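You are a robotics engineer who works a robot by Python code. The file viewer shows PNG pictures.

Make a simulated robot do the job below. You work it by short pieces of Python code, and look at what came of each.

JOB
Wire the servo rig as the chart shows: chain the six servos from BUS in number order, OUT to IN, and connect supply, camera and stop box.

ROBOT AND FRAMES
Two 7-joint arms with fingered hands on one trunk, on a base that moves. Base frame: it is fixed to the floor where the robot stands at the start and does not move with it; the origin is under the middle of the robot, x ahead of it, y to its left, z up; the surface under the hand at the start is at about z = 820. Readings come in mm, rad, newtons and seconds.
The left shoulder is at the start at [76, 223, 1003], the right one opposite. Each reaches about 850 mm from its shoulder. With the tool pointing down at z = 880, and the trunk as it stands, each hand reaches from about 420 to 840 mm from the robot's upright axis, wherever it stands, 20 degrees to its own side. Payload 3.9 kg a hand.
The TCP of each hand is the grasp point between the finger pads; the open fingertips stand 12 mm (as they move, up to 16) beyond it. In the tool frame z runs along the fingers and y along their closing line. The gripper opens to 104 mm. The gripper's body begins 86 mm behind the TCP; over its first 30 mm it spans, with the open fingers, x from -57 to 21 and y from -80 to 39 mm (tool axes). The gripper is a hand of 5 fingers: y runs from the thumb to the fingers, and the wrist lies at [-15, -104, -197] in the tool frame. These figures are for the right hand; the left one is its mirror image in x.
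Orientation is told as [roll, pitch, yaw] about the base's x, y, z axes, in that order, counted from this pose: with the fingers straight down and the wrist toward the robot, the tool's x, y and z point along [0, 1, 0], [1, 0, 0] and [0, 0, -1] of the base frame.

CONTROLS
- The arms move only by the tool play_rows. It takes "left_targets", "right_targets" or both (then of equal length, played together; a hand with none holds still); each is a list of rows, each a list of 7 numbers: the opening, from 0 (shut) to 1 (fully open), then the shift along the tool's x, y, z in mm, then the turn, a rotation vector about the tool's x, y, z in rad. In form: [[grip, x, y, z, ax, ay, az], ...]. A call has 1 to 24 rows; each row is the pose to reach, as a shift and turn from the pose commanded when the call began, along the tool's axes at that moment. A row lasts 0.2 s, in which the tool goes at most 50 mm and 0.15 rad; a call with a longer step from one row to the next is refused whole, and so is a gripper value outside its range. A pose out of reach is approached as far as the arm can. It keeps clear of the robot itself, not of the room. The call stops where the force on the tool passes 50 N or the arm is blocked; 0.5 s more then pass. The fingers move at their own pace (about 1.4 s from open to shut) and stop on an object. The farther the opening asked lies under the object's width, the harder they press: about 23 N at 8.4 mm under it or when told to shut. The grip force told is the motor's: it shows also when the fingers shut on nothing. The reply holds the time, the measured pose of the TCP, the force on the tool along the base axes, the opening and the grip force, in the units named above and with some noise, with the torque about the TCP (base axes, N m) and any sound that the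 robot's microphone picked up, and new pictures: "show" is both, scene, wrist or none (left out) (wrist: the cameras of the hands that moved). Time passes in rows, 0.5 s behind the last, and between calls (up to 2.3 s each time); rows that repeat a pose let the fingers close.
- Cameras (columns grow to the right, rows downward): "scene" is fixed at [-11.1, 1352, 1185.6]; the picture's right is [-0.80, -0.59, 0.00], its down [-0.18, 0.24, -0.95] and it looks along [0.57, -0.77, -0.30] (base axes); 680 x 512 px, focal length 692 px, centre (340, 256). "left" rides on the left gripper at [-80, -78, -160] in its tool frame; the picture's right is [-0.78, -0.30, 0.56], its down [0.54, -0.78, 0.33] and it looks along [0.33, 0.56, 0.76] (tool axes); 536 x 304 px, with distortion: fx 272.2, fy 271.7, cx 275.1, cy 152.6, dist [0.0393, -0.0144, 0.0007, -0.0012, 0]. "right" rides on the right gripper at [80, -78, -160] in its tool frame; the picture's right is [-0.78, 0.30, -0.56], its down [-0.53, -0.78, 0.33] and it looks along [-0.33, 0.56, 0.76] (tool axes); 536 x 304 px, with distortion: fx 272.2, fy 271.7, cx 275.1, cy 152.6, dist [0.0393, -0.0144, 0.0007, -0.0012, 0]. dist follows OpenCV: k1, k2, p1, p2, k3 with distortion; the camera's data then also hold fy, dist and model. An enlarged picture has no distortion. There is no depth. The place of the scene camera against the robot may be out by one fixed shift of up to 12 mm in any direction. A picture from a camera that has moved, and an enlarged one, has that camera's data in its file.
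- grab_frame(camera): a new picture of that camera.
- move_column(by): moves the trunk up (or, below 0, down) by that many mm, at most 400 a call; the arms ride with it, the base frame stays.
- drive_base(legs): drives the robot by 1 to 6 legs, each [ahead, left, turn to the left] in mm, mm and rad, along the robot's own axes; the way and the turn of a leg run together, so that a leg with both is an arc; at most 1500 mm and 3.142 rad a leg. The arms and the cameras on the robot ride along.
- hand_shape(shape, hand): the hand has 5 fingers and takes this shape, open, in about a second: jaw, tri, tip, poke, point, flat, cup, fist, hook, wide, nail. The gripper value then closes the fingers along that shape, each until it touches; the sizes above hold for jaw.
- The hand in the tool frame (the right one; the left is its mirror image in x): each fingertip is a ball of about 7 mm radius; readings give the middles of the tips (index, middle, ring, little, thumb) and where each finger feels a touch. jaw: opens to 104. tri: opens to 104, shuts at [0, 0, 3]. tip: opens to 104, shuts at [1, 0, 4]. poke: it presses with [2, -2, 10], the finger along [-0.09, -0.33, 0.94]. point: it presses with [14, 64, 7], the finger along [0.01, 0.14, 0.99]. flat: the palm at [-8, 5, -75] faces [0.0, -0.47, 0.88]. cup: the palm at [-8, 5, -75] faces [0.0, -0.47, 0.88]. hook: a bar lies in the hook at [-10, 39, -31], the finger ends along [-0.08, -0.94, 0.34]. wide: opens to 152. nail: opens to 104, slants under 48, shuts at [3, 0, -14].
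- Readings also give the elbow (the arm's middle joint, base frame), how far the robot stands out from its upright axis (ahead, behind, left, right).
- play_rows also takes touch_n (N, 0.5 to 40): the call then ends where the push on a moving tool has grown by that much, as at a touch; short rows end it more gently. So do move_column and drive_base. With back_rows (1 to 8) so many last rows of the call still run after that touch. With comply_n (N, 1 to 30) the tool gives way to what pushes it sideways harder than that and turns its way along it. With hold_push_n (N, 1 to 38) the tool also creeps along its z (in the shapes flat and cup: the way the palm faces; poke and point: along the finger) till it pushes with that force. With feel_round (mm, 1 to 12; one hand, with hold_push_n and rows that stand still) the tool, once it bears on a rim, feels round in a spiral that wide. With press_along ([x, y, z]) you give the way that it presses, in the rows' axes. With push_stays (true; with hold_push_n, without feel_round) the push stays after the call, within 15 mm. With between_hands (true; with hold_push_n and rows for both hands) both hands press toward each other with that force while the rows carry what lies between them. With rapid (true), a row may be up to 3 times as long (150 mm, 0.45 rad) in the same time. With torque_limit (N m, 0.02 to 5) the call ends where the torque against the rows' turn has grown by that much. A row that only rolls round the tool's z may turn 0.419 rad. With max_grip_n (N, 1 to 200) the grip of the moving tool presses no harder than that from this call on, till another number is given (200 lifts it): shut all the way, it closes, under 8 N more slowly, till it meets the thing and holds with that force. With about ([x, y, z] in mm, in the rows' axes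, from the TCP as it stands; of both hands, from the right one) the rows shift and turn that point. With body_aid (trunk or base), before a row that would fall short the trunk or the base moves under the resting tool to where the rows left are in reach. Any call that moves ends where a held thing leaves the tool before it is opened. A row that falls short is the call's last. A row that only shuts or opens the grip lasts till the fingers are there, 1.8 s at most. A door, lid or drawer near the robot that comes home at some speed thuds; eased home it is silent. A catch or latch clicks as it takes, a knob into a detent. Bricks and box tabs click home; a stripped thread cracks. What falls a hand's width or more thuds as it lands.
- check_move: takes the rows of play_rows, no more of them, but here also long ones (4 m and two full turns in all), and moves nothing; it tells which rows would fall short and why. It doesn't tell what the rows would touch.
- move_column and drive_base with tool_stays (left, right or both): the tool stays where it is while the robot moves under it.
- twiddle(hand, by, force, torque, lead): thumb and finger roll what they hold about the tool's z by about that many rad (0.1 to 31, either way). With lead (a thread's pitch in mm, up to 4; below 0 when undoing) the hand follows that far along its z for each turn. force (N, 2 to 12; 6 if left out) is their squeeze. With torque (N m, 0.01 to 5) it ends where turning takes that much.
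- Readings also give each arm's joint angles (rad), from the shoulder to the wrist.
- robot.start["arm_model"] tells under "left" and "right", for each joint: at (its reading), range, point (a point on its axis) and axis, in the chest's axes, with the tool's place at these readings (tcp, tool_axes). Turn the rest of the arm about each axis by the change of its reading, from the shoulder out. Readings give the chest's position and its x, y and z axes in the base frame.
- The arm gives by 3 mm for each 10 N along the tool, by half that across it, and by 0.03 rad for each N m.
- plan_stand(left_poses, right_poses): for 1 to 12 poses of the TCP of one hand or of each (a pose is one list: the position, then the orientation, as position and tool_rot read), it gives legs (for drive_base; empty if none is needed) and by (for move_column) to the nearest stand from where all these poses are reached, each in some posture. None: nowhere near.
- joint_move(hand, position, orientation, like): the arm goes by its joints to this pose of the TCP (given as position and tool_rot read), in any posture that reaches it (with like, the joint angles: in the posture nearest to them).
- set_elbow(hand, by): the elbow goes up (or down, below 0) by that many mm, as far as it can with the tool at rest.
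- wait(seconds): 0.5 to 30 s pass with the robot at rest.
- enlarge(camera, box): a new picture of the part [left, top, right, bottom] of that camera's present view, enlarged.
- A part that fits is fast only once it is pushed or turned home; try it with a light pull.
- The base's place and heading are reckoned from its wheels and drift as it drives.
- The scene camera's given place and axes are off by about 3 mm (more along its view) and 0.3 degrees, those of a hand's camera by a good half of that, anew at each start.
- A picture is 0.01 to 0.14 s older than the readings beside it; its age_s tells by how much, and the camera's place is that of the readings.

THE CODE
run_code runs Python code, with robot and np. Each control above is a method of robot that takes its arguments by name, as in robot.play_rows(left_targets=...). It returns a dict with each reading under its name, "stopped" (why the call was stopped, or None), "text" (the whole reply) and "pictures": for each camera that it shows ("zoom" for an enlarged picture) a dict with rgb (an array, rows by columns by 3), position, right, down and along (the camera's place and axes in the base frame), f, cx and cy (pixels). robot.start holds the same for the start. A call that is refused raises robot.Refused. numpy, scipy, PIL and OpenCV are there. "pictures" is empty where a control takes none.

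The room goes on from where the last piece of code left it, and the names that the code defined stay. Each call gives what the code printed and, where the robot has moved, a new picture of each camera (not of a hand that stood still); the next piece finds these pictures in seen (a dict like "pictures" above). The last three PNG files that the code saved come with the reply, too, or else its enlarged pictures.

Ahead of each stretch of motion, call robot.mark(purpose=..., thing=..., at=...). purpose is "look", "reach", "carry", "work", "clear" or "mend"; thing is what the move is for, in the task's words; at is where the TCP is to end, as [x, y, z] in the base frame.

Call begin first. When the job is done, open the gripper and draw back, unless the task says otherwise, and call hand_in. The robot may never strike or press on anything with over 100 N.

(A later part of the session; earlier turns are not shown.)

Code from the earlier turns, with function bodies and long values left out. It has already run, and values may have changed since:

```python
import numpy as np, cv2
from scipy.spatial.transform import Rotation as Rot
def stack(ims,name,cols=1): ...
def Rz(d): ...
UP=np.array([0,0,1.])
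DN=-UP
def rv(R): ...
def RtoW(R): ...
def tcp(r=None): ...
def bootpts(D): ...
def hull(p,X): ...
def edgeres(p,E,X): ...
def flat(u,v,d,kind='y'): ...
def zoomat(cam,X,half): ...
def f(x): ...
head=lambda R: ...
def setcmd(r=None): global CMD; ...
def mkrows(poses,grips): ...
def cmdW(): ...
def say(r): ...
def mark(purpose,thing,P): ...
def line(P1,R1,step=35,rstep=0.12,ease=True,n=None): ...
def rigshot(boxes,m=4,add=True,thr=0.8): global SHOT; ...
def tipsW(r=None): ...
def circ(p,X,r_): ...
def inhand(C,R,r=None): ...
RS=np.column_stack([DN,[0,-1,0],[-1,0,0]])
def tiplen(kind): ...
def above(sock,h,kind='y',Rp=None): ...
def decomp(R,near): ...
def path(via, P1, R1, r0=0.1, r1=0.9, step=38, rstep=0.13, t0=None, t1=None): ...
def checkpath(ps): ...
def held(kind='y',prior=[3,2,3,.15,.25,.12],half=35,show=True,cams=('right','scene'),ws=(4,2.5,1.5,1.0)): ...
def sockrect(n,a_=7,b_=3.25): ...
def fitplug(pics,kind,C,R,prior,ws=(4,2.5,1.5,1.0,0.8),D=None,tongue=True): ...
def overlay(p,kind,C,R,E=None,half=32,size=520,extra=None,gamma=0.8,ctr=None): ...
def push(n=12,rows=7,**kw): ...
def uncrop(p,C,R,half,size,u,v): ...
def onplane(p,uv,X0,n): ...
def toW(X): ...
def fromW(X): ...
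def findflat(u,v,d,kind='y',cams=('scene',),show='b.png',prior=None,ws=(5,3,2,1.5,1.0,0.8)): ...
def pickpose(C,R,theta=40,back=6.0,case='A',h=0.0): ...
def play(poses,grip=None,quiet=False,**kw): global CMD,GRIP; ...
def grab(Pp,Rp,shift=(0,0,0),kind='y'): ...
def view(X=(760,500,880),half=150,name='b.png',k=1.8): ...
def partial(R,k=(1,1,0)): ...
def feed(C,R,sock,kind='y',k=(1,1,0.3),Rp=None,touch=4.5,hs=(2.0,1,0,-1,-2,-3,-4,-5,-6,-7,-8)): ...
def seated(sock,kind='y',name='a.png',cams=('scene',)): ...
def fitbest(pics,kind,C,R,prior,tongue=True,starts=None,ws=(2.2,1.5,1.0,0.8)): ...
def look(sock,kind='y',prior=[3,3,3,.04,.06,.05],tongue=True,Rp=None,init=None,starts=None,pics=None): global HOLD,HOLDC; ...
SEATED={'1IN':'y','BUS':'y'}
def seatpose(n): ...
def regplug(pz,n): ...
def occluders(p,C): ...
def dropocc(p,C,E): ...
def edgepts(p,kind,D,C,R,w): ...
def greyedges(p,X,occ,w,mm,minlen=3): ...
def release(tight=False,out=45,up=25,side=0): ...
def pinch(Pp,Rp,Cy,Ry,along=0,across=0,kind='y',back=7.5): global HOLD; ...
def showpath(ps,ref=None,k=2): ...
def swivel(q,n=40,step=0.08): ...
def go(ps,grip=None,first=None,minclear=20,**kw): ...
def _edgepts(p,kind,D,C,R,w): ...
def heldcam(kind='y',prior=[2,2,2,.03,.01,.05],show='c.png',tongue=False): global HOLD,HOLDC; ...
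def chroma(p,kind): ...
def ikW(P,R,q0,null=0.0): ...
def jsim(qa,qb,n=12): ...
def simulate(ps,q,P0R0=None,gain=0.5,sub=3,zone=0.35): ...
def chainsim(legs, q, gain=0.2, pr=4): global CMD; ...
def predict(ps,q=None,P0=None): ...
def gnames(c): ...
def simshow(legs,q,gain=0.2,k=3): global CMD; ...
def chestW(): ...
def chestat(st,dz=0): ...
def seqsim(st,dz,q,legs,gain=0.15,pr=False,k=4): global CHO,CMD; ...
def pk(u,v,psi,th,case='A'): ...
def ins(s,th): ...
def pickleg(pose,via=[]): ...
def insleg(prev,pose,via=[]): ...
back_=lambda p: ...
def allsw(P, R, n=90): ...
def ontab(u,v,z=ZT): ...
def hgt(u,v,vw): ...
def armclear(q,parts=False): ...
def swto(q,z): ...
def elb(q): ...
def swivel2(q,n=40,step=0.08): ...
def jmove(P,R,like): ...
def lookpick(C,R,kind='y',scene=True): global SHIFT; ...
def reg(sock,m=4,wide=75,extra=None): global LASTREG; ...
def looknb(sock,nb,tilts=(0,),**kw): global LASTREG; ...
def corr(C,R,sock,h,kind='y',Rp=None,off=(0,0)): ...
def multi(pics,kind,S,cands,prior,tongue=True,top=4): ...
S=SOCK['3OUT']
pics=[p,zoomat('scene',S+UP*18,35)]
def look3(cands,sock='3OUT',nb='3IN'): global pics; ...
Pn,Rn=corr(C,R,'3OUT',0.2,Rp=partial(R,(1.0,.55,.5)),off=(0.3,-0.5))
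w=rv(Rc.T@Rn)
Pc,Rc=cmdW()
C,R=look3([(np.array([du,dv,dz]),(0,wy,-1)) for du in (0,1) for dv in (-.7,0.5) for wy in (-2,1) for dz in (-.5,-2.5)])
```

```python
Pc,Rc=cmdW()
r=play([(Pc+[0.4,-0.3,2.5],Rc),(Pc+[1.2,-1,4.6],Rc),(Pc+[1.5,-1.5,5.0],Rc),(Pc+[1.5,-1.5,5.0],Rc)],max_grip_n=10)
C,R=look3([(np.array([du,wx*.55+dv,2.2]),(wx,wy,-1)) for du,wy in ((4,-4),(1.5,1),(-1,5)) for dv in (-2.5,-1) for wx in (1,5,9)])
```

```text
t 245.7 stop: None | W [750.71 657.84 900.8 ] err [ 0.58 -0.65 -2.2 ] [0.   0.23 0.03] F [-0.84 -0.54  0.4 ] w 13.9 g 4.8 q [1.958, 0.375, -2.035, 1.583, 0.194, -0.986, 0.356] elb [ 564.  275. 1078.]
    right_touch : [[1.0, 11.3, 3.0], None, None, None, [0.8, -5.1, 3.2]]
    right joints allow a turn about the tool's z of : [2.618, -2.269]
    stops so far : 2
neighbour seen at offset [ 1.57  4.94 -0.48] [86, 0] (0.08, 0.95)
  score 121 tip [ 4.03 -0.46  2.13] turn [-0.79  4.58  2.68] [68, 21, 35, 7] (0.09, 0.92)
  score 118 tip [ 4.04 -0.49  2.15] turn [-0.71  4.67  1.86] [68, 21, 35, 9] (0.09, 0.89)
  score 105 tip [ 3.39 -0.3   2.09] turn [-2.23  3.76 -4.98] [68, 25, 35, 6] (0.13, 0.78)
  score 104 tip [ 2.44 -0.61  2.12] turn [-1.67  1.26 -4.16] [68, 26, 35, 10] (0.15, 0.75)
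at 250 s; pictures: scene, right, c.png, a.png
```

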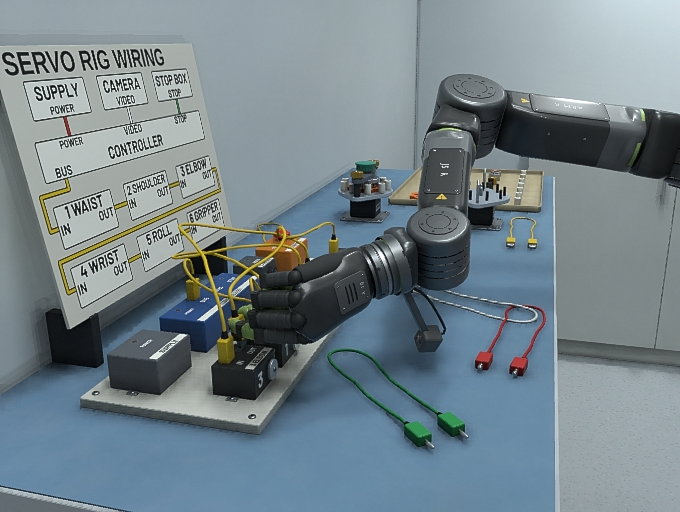

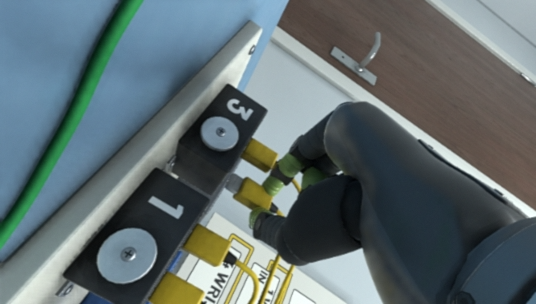

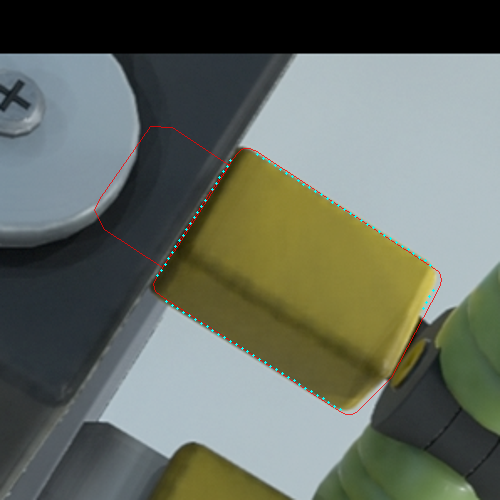

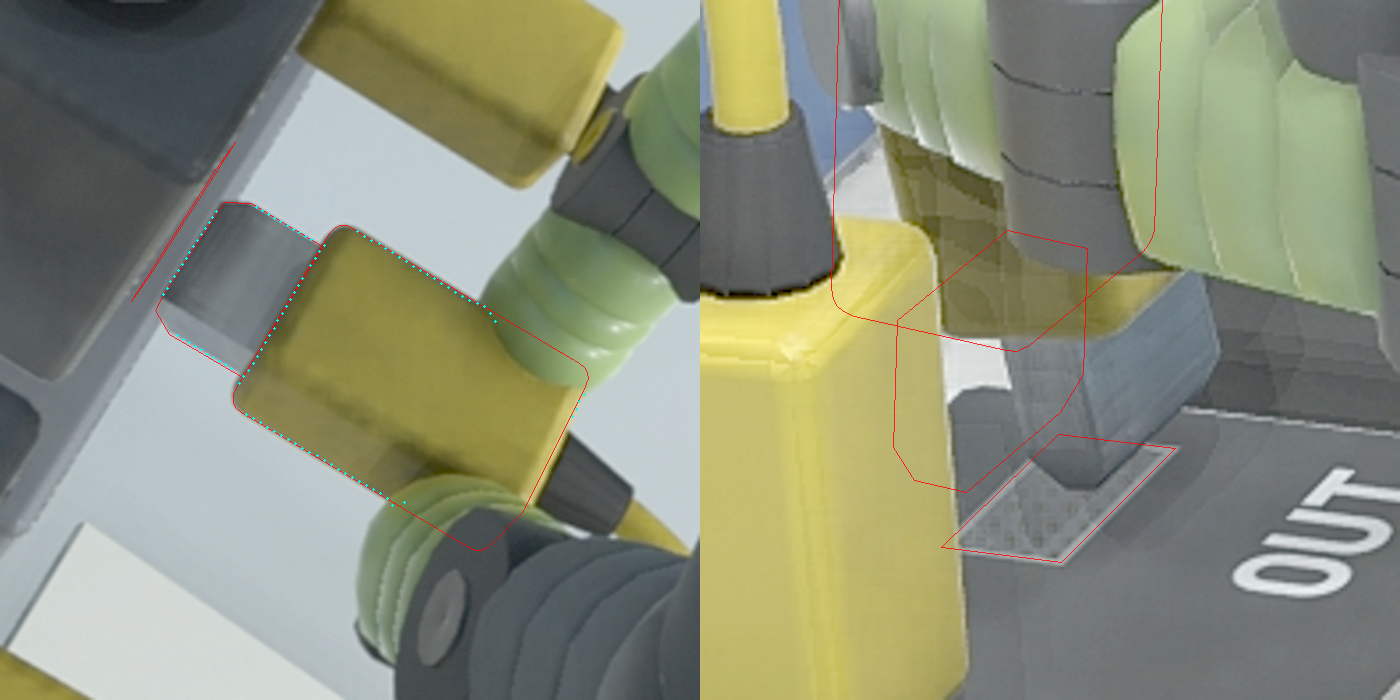

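```python
Pc,Rc=cmdW()
r=play([(Pc+[1.2,0.3,0],Rc),(Pc+[2.6,0.6,0],Rc),(Pc+[3.0,0.7,0],Rc)],max_grip_n=200)
C,R=look3([(np.array([du,wx*.55+dv,2.4]),(wx,wy,0)) for du,wy in ((1.5,7),(0,10),(-1.5,13)) for dv in (-2,-.5) for wx in (-3,1)])
```

```text
t 253.0 stop: None | W [752.78 658.25 901.  ] err [-0.93 -0.29  0.2 ] [0. 0. 0.] F [-0.15  0.16 -0.4 ] w 11.2 g 10.3 q [1.957, 0.374, -2.033, 1.571, 0.195, -0.976, 0.353] elb [ 563.  277. 1079.]
    right_touch : [[2.0, 9.6, 3.6], None, None, None, [0.2, -5.7, 2.9]]
    right joints allow a turn about the tool's z of : [2.618, -2.269]
    stops so far : 2
neighbour seen at offset [-0.05  5.31 -0.65] [40, 0] (0.1, 0.93)
  score 115 tip [-3.23 -2.44  3.52] turn [  5.05 -14.85   3.03] [50, 31, 32, 26] (0.13, 0.83)
  score 112 tip [-2.95 -2.28  3.45] turn [  4.1  -14.36  -0.89] [46, 32, 33, 19] (0.09, 0.86)
  score 109 tip [-3.04 -2.15  3.47] turn [  3.7  -14.87  -1.01] [46, 30, 33, 18] (0.1, 0.86)
  score 98 tip [-3.48 -1.89  3.43] turn [  2.85 -16.12   0.91] [45, 31, 32, 23] (0.11, 0.75)
at 253 s; pictures: scene, right, c.png, a.png
```

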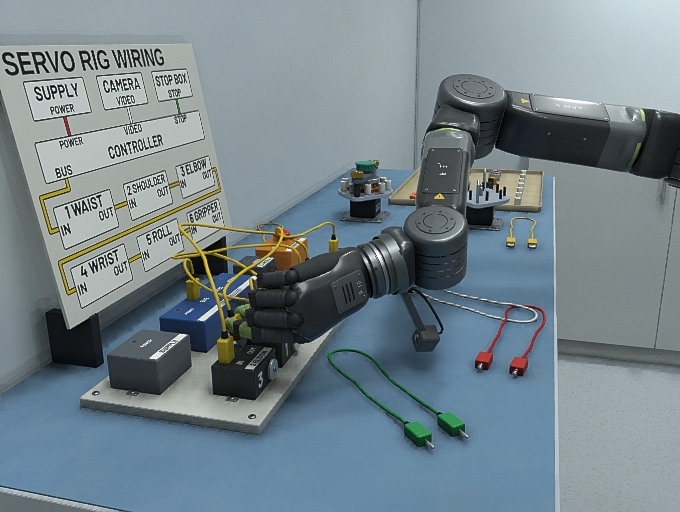

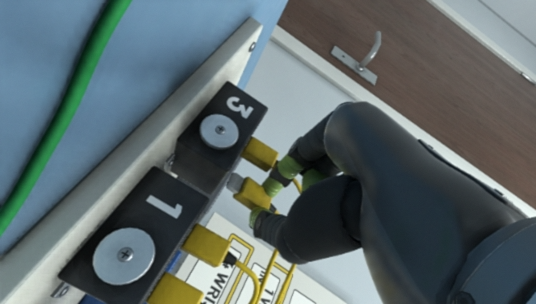

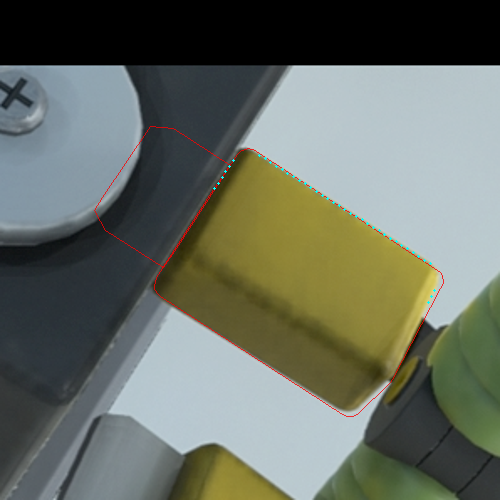

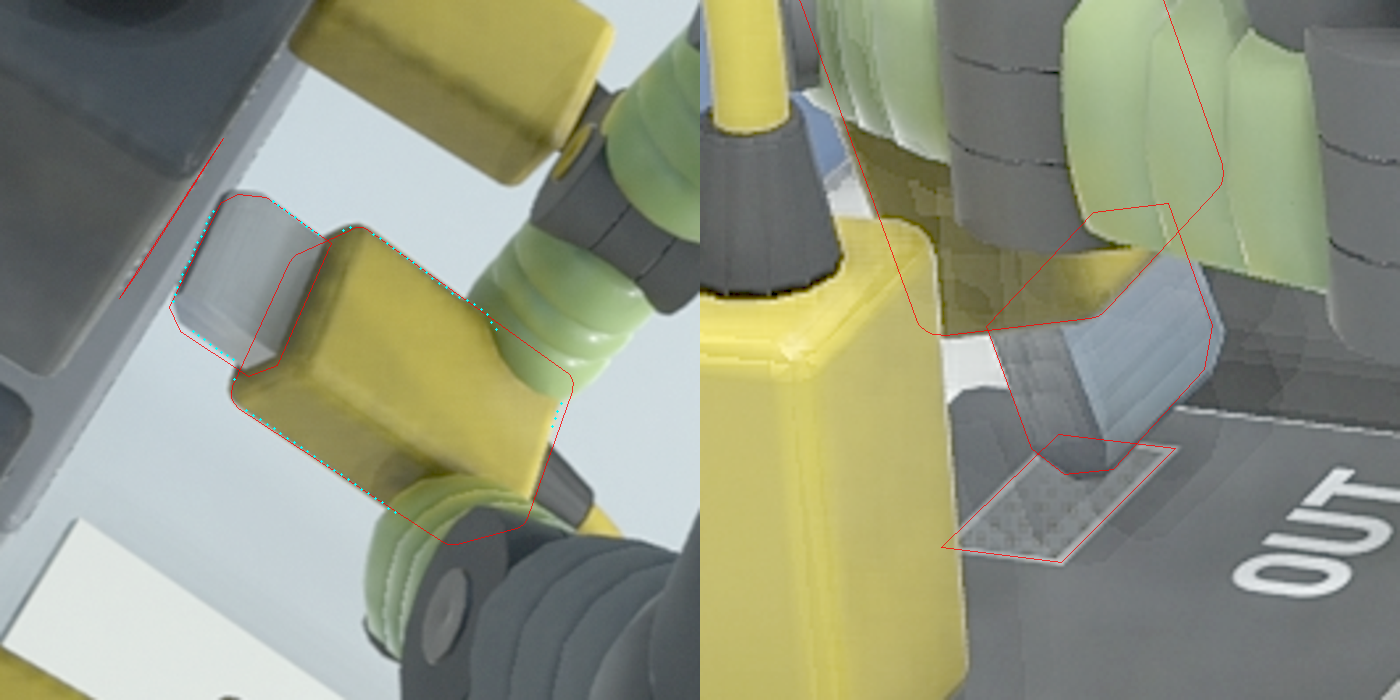

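```python
Rg=Rot.from_rotvec(np.radians([-4.3,14.7,0])).as_matrix()@RS; Cg=S+[-3.15,-2.3,3.5]-Rg[:,0]*tiplen('y'); z0=tcp()[0][2]
Rp_=partial(Rg,(.9,0,0))
rows=[corr(Cg,Rg,'3OUT',h_,'y',Rp_,off=o_) for h_,o_ in ((3.3,(-1.2,-1)),(2.6,(0.3,0)),(1.5,(.4,0)),(0.5,(.4,0)),(-.5,(.4,0)),(-1.5,(.2,0)),(-2.5,(0,0)),(-3.5,(-.3,0)),(-4.5,(-.6,0)))]
r=play(rows,touch_n=2.5); print('depth by arm',3.5+tcp()[0][2]-z0)
C,R=look3([(np.array([du,dv,dz]),(0,wy,0)) for du,wy in ((.5,12),(0,15),(-1,16)) for dv in (-.7,.7) for dz in (0,-1.2)])
```

```text
t 255.4 stop: stopped in row 8 (right hand): the force on the tool changed by as much as was asked; the commanded pose now lies on the row's line, as far along as the tool got | W [756.27 658.46 897.7 ] err [ 0.94 -0.06  4.26] [-0.38 -0.23 -0.05] F [-0.44 -0.9   0.1 ] w 11.5 g 13.8 q [1.916, 0.393, -2.011, 1.571, 0.11, -0.977, 0.417] elb [ 565.  269. 1067.]
    right_touch : [[0.6, 10.1, 3.1], None, None, None, [-0.1, -6.2, 3.5]]
    right joints allow a turn about the tool's z of : [2.618, -2.269]
    stops so far : 2
    stopped in row 8 (right hand) : the force on the tool changed by as much as was asked; the commanded pose now lies on the row's line, as far along as the tool got
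depth by arm 0.1999999999999318
neighbour seen at offset [ 2.38  3.61 -1.07] [71, 0] (0.06, 0.94)
  score 99 tip [-1.39 -2.2   0.65] turn [  1.22 -18.49  -2.58] [49, 24, 31, 18] (0.09, 0.81)
  score 97 tip [-1.32 -2.15  0.61] turn [  0.96 -18.23  -3.11] [50, 23, 31, 19] (0.09, 0.79)
  score 94 tip [-1.25 -2.07  0.55] turn [  0.49 -17.65  -3.84] [50, 24, 32, 20] (0.08, 0.75)
  score 93 tip [-1.09 -2.03  0.52] turn [  0.81 -17.5   -1.8 ] [49, 23, 31, 20] (0.09, 0.76)
at 256 s; pictures: scene, right, c.png, a.png
```

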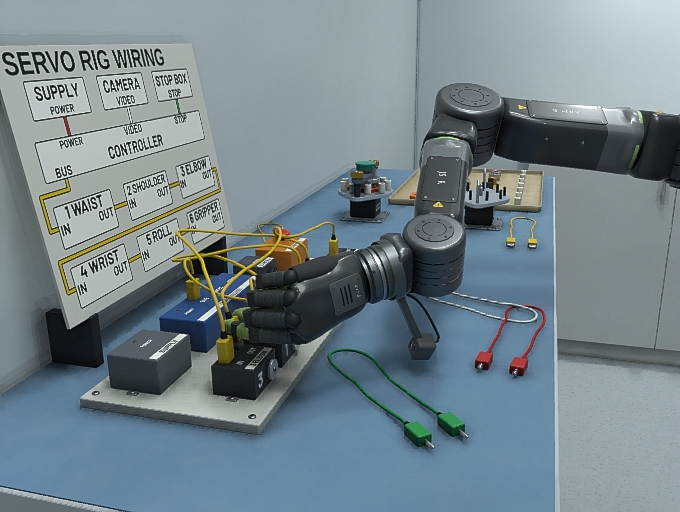

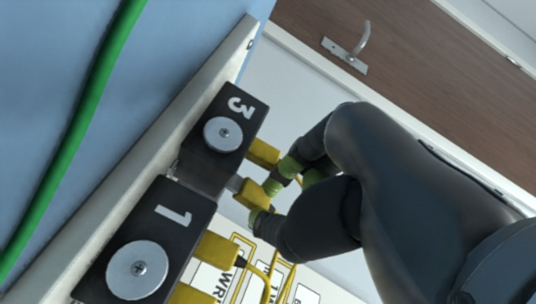

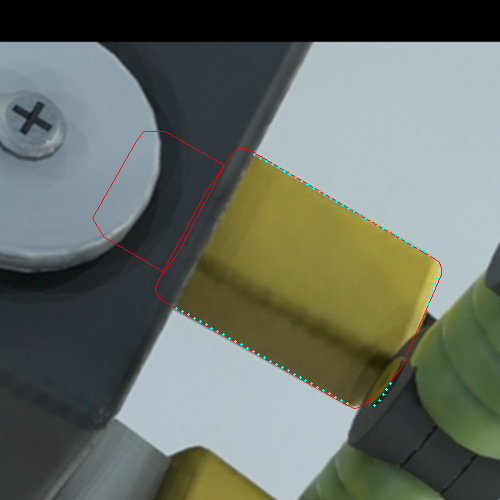

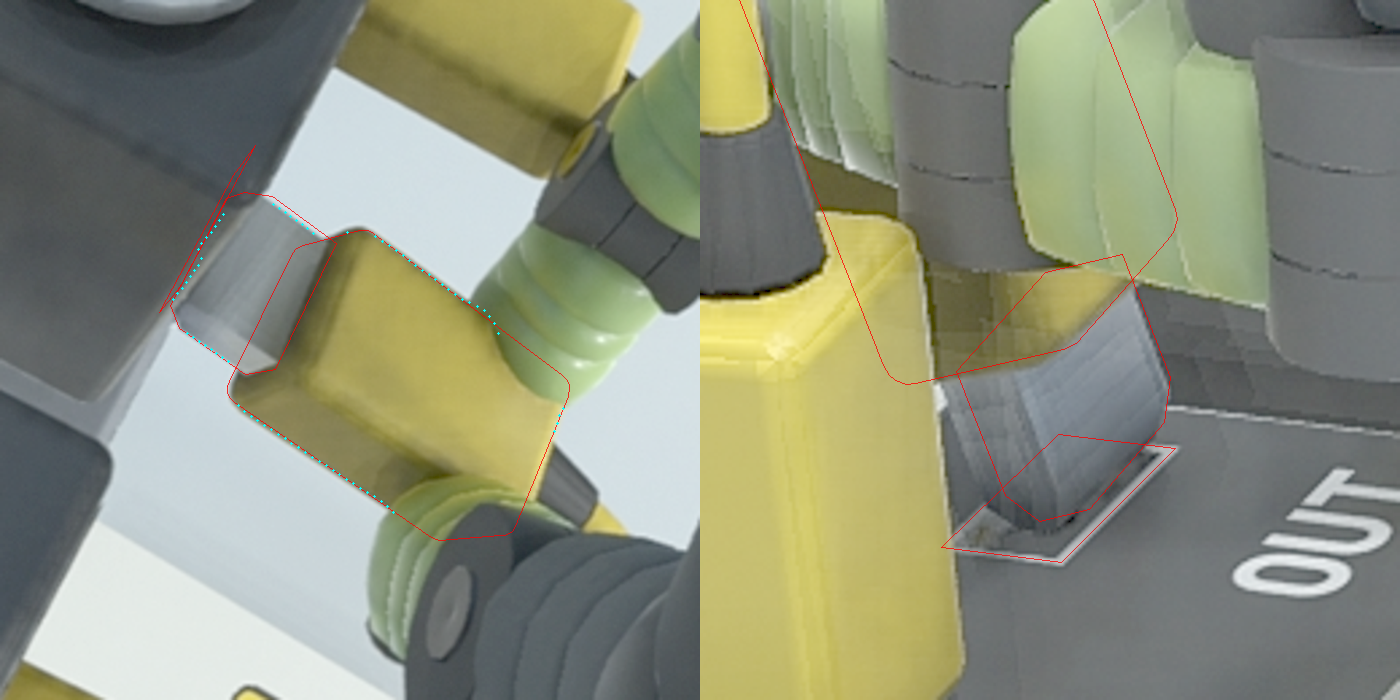

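```python
Pc,Rc=cmdW()
dd=[(-.3,.6),(-1,1.3),(-2.2,1.9),(-3.8,2.1),(-5.5,2.1),(-7.1,2.1),(-8.4,2.1),(-9.2,2.1),(-9.4,2.1),(-9.4,2.1)]
r=play([(Pc+[a,b,0],Rc) for a,b in dd],hold_push_n=3.5,press_along=[float(v) for v in Rc.T@DN])
C,R=look3([(np.array([du,dv,dz]),(0,wy,0)) for du,wy in ((.3,0),(-.5,3),(-1.5,6)) for dv in (-1.5,.3) for dz in (0,-2)])
```

```text
t 258.3 stop: None | W [747.65 660.25 896.7 ] err [ 0.79 -0.31 -1.  ] [ 0.11 -0.17  0.01] F [ 0.52 -0.62  2.5 ] w 10.2 g 22.8 q [1.909, 0.384, -2.004, 1.585, 0.105, -1.005, 0.417] elb [ 569.  276. 1066.]
    right_touch : [[1.3, 10.1, 4.1], None, None, None, [-0.6, -5.0, 2.0]]
    right joints allow a turn about the tool's z of : [2.618, -2.269]
    stops so far : 2
neighbour seen at offset [2.19 3.47 0.  ] [57, 0] (0.12, 0.91)
  score 65 tip [-0.2  -0.81 -1.27] turn [ 4.4  -0.34 -6.07] [26, 32, 26, 16] (0.16, 0.65)
  score 62 tip [-2.69  0.54 -1.4 ] turn [ 0.06 -6.96 -0.61] [44, 32, 17, 21] (0.28, 0.54)
  score 60 tip [-2.73  0.46 -1.38] turn [ 0.32 -6.71  0.9 ] [42, 34, 17, 23] (0.28, 0.52)
  score 60 tip [-2.37  0.69 -1.55] turn [-0.86 -5.53 -3.53] [43, 29, 18, 19] (0.24, 0.55)
at 258 s; pictures: scene, right, c.png, a.png
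```

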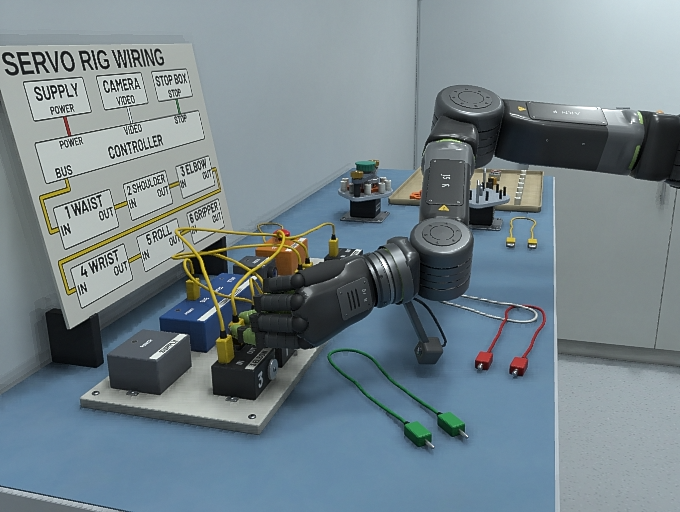

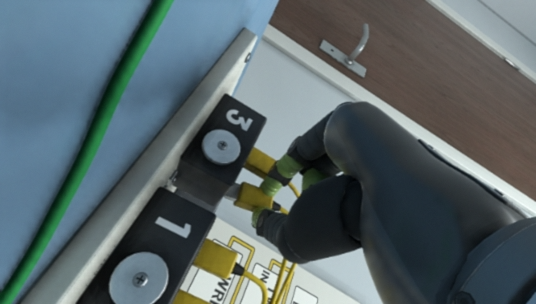

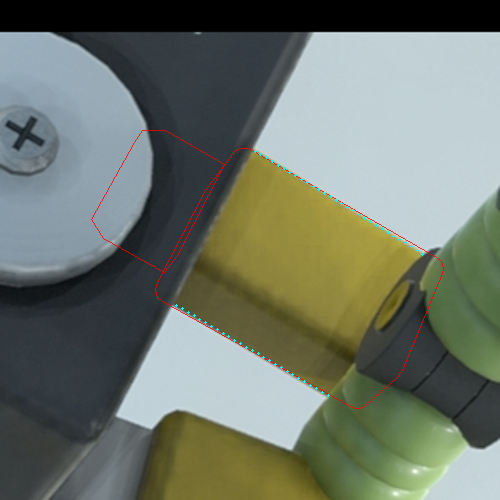

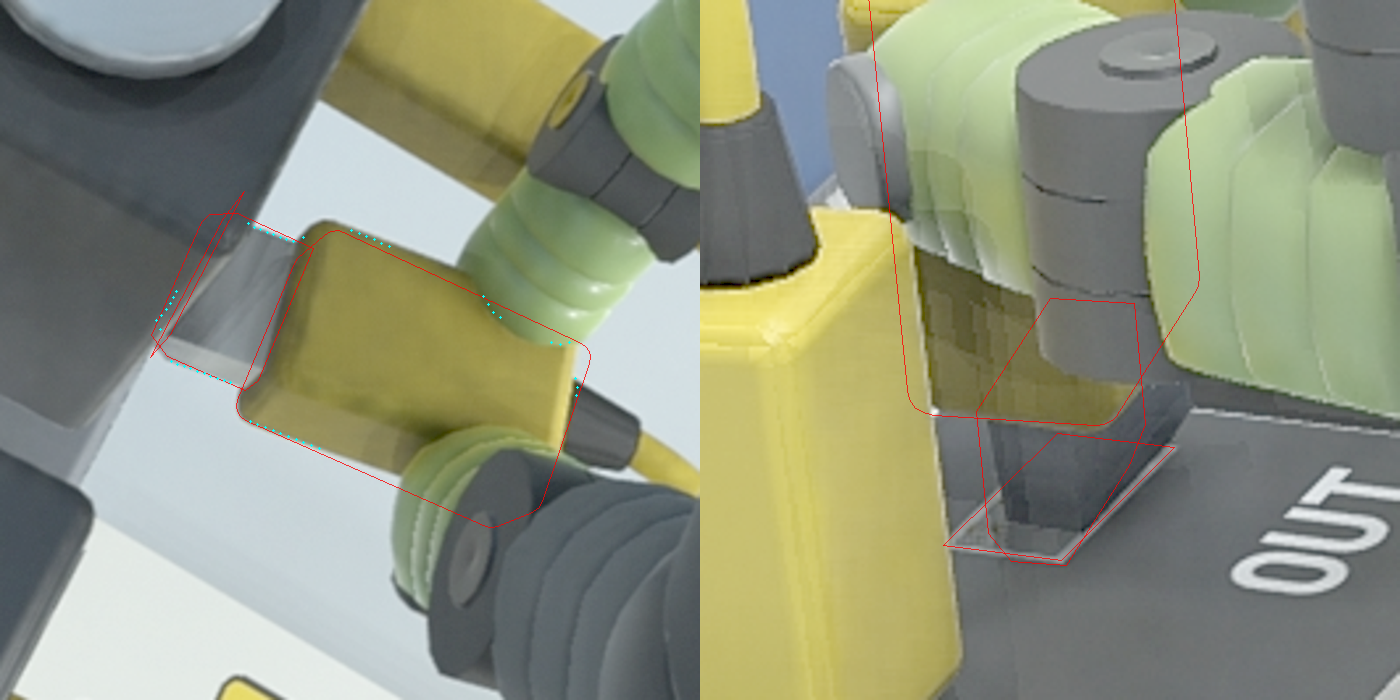

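```python
C,R=multi(pics,'y',S,[(np.array([du,dv,dz]),(wx,wy,wz)) for du in (-1,-1.8) for dv in (-2.2,-1) for dz in (-.8,) for wx in (-6,-3) for wy in (2,) for wz in (-12,-6)],[2,2,2,.06,.06,.08],top=6)
s_=zoomat('scene',S+UP*6,20); s_['E']=[]
stack([overlay(pics[0],'y',C,R,half=30,size=700,gamma=0.6,extra=[sockrect('3OUT')]),overlay(s_,'y',C,R,half=14,size=700,gamma=0.4,extra=[sockrect('3OUT')],ctr=S+UP*5)],'a.png',cols=2)
view(S+UP*25,45,'b.png',k=1.6); print(decomp(tcp()[1],80))
```

```text
score 83 tip [-1.63 -1.43 -0.49] turn [ 8.41 -2.99  0.45] [37, 34, 31, 22] (0.14, 0.67)
  score 75 tip [-1.71 -1.37 -0.59] turn [ 7.64 -2.89  0.64] [37, 34, 30, 22] (0.22, 0.61)
  score 75 tip [-0.76 -1.12 -0.46] turn [ 7.43 -0.82  7.88] [31, 28, 30, 18] (0.21, 0.7)
  score 75 tip [-1.79 -1.42 -0.82] turn [ 7.35 -3.3   2.01] [34, 33, 29, 21] (0.24, 0.64)
  score 73 tip [-0.79 -1.01 -0.78] turn [ 6.91 -1.52  2.4 ] [34, 33, 30, 14] (0.18, 0.66)
  score 73 tip [-1.06 -1.15 -0.67] turn [ 7.43 -1.73  3.01] [37, 32, 30, 22] (0.21, 0.6)
(np.float64(179.88856068477992), np.float64(-79.25117975398413), array([ 0.01,  0.  , -0.05]))
at 258 s; pictures: a.png, b.png
```

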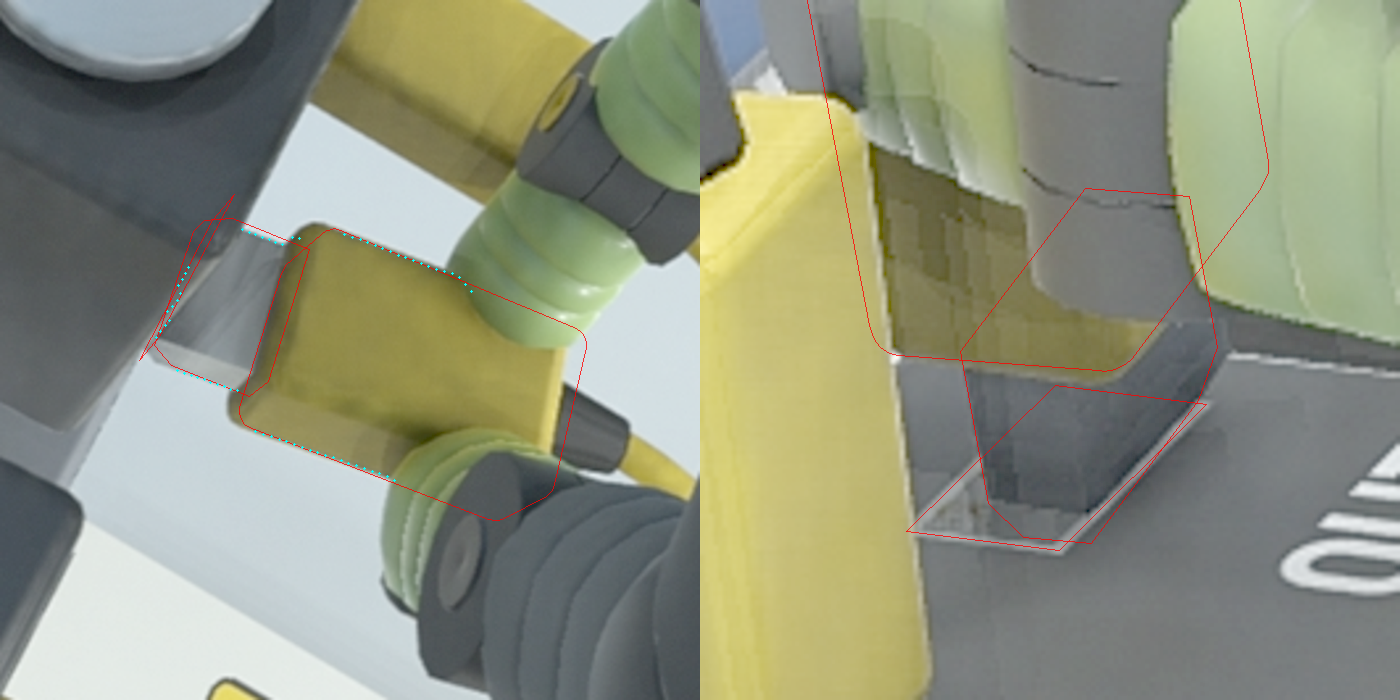

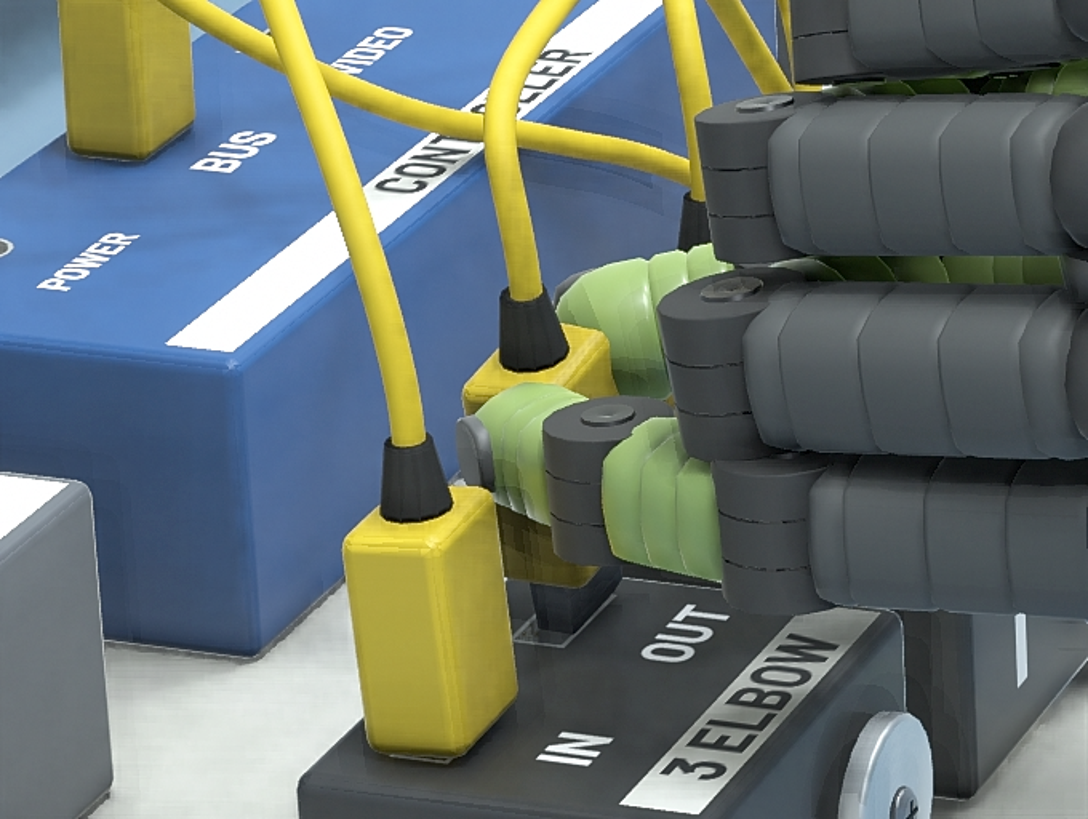

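```python
Pc,Rc=cmdW(); Rn=Rot.from_rotvec(np.radians([8,0,0])).as_matrix()@Rz(2)@Rot.from_rotvec(np.radians([0,7,0])).as_matrix()@Rc; print(decomp(Rn,80),'cam',Pc+Rn@[80,-78,-160])
w=rv(Rc.T@Rn); d_=np.array([-2.0,-2.6,0.3])
r=play([(Pc+d_*s**1.5,Rc@Rot.from_rotvec(w*s).as_matrix()) for s in (.08,.22,.4,.58,.76,.92,1,1,1)],hold_push_n=3,press_along=[float(v) for v in Rc.T@DN])
C,R=look3([(np.array([du,dv,dz]),(0,wy,0)) for du,wy in ((0,-2),(-1.2,0),(-1.8,2)) for dv in (-1,.3) for dz in (-.4,-2.2)])
```

```text
(np.float64(182.2182085977986), np.float64(-72.61347477027344), array([-0.03,  0.  ,  0.09])) cam [574.06 578.45 861.22]
t 260.3 stop: None | W [746.39 656.24 894.9 ] err [ 0.74 -1.41 -2.1 ] [-0.27  0.11 -0.26] F [ 2.67 -1.73  2.8 ] w 10.2 g 23.2 q [1.874, 0.463, -1.93, 1.621, 0.079, -0.918, 0.517] elb [ 572.  251. 1052.]
    right_mean force : [2.82, -0.56, 2.75]
    right_touch : [[0.1, 10.0, 2.2], None, None, None, [0.9, -5.6, 2.6]]
    right joints allow a turn about the tool's z of : [3.142, -2.793]
    stops so far : 2
neighbour seen at offset [ 0.78  4.32 -1.96] [83, 0] (0.11, 0.96)
  score 96 tip [-0.02  1.03 -1.74] turn [-3.03  4.54  1.38] [34, 35, 31, 12] (0.14, 0.86)
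  score 86 tip [-0.3   0.46 -1.65] turn [-0.69  3.95  0.34] [34, 34, 31, 13] (0.12, 0.77)
  score 86 tip [-0.29  0.47 -1.53] turn [-0.73  3.84 -0.28] [34, 35, 33, 12] (0.17, 0.75)
  score 84 tip [-0.22  0.48 -1.54] turn [-0.69  4.24  0.55] [32, 34, 33, 13] (0.15, 0.75)
at 260 s; pictures: scene, right, c.png, a.png
```

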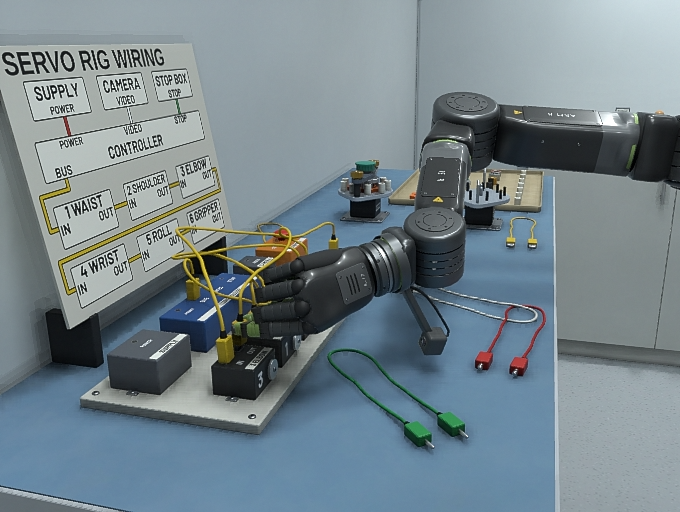

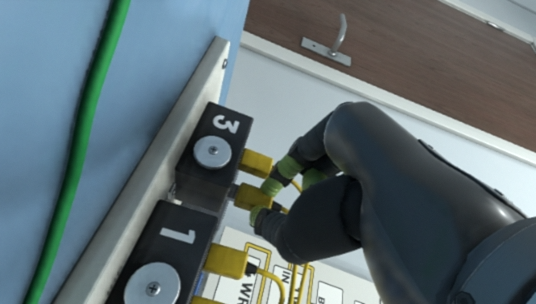

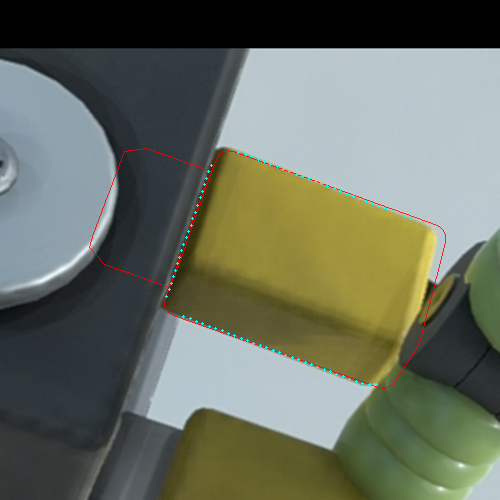

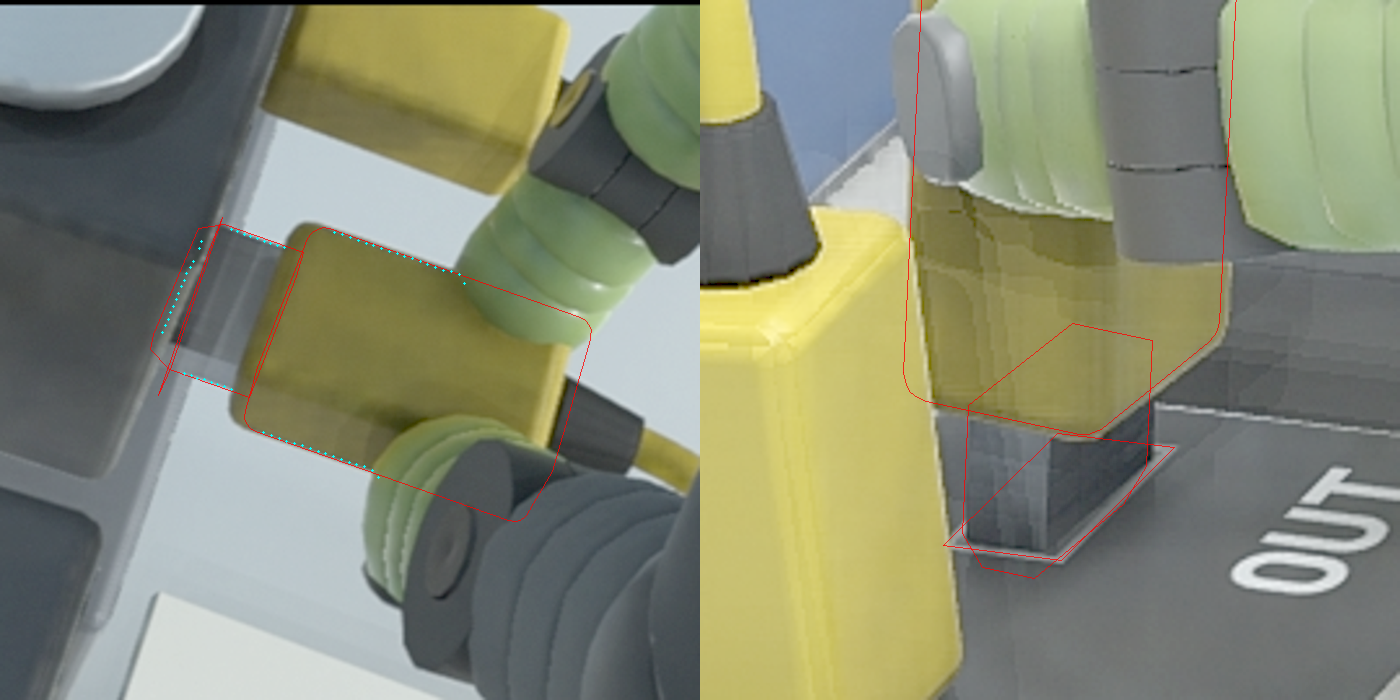

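```python
Pc,Rc=cmdW(); mark('work','fourth yellow cable, plug into servo 3 OUT',Pc+[2.6,0.8,-7])
r=play([(Pc+np.array([2.8,0.8,0])*s,Rc) for s in (.6,1,1,1,1,1,1,1,1,1,1)],hold_push_n=13,press_along=[float(v) for v in Rc.T@DN])
view(S+UP*18,32,'b.png',k=1.6)
g,_=seated('3OUT',cams=('scene','right'))
```

```text
t 262.7 stop: None | W [748.28 659.06 885.8 ] err [-0.91  2.02 -9.1 ] [ 0.36 -0.44  0.07] F [ 1.66 -2.43 12.7 ] w 10.3 g 22.7 q [1.845, 0.457, -1.925, 1.602, 0.04, -0.913, 0.531] elb [ 575.  251. 1045.]
    right_mean force : [1.46, -1.85, 9.26]
    right_touch : [[0.7, 10.4, 3.5], None, None, None, [0.0, -6.0, 2.0]]
    right joints allow a turn about the tool's z of : [2.967, -2.793]
    heard : snap
    stops so far : 2
3OUT gap 0.08 [27, 0] (0.06, 0.93)
at 263 s; pictures: scene, right, b.png, a.png
```

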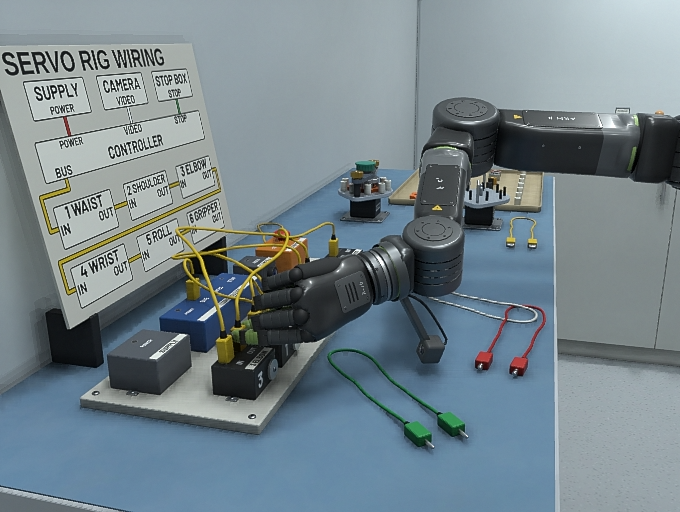

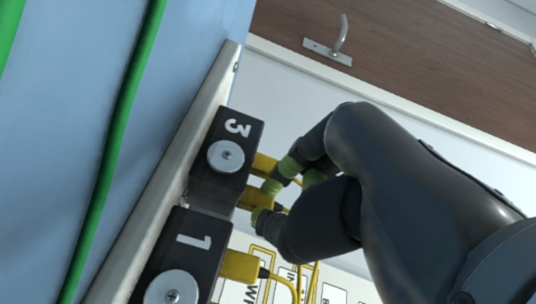

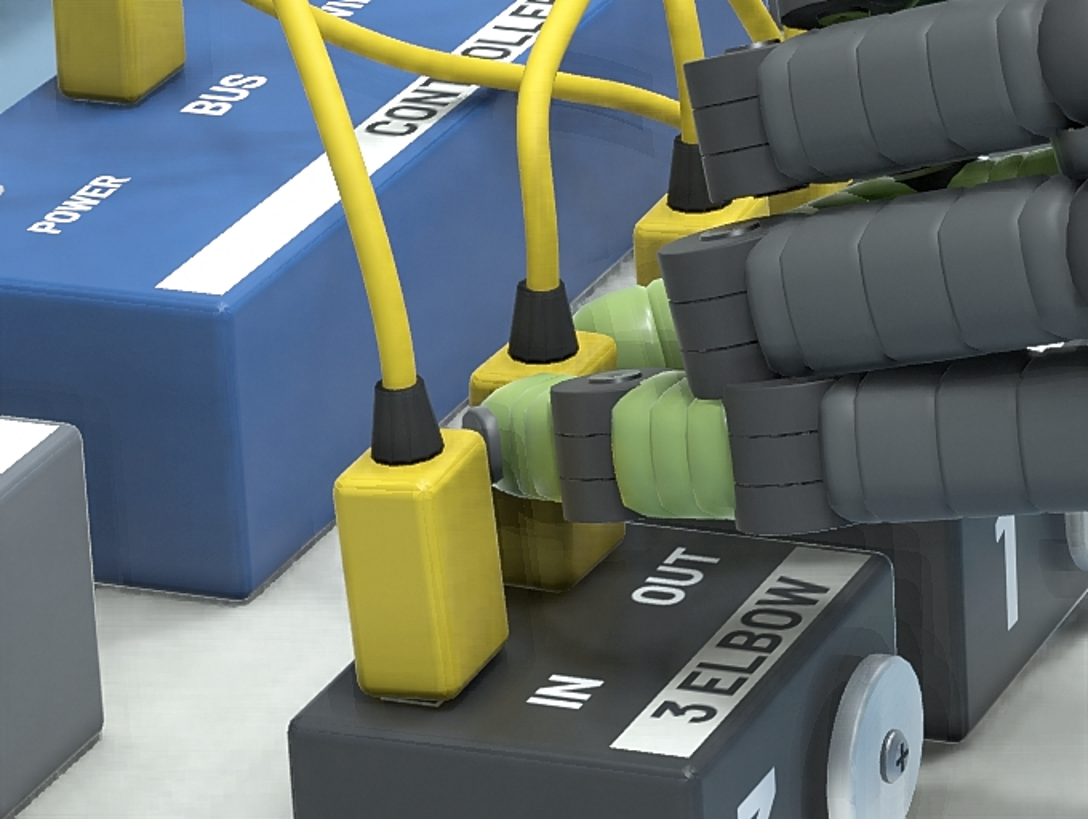

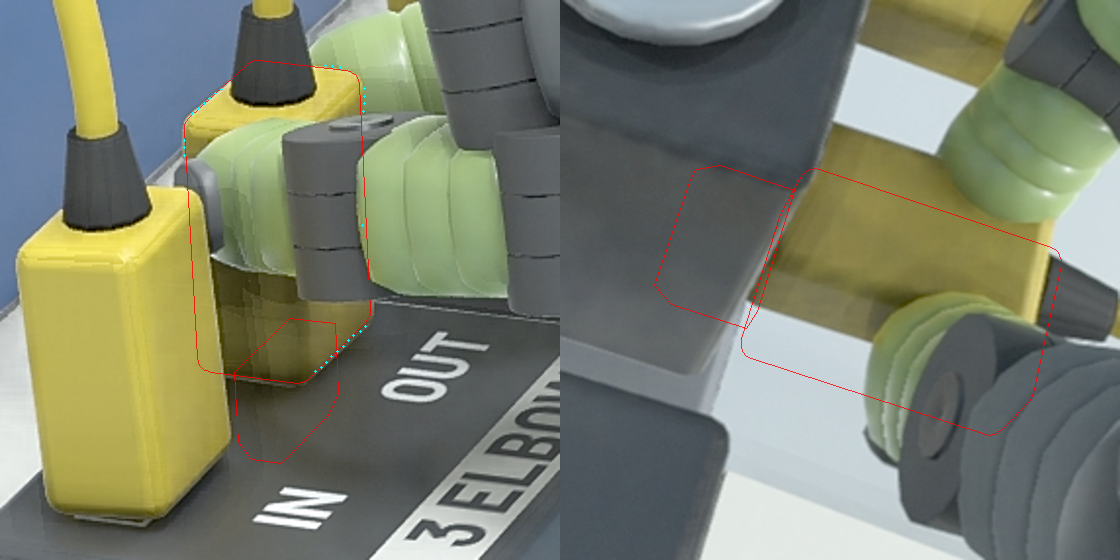

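```python
SEATED['3OUT']='y'
rl=release(True,out=60,up=45)
mark('clear','fourth yellow cable, plug in servo 3 OUT',rl[-1][0])
r=go(rl,grip=[0.17]*4+[0.19,0.22])
ims=[seated(n,name=None)[1] for n in ('3IN','3OUT','4IN','2OUT')]
stack(ims,'a.png',cols=2)
view((790,480,910),200,'b.png')
```

```text
rows 6 arm clearance 62 joint margin 0.64 lowest elbow 1049 end q [ 1.96  0.45 -1.89  1.82  0.18 -1.11  0.47] [ 569.  252. 1080.]
t 264.6 stop: None | W [686.41 656.6  931.5 ] err [ 0.04 -0.45 -5.65] [-0.31  0.62  0.12] F [-0.8  -0.13  0.6 ] w 20.5 g 0.0 q [1.95, 0.456, -1.888, 1.819, 0.182, -1.105, 0.469] elb [ 570.  250. 1076.]
    right joints allow a turn about the tool's z of : [3.142, -2.618]
    stops so far : 2
3IN gap 0.43 [41, 0] (0.12, 0.8)
3OUT gap -0.06 [64, 0] (0.05, 0.98)
4IN gap 0.0 [0, 0] None
2OUT gap 0.43 [10, 0] (0.14, 1.0)
at 265 s; pictures: scene, right, a.png, b.png
```

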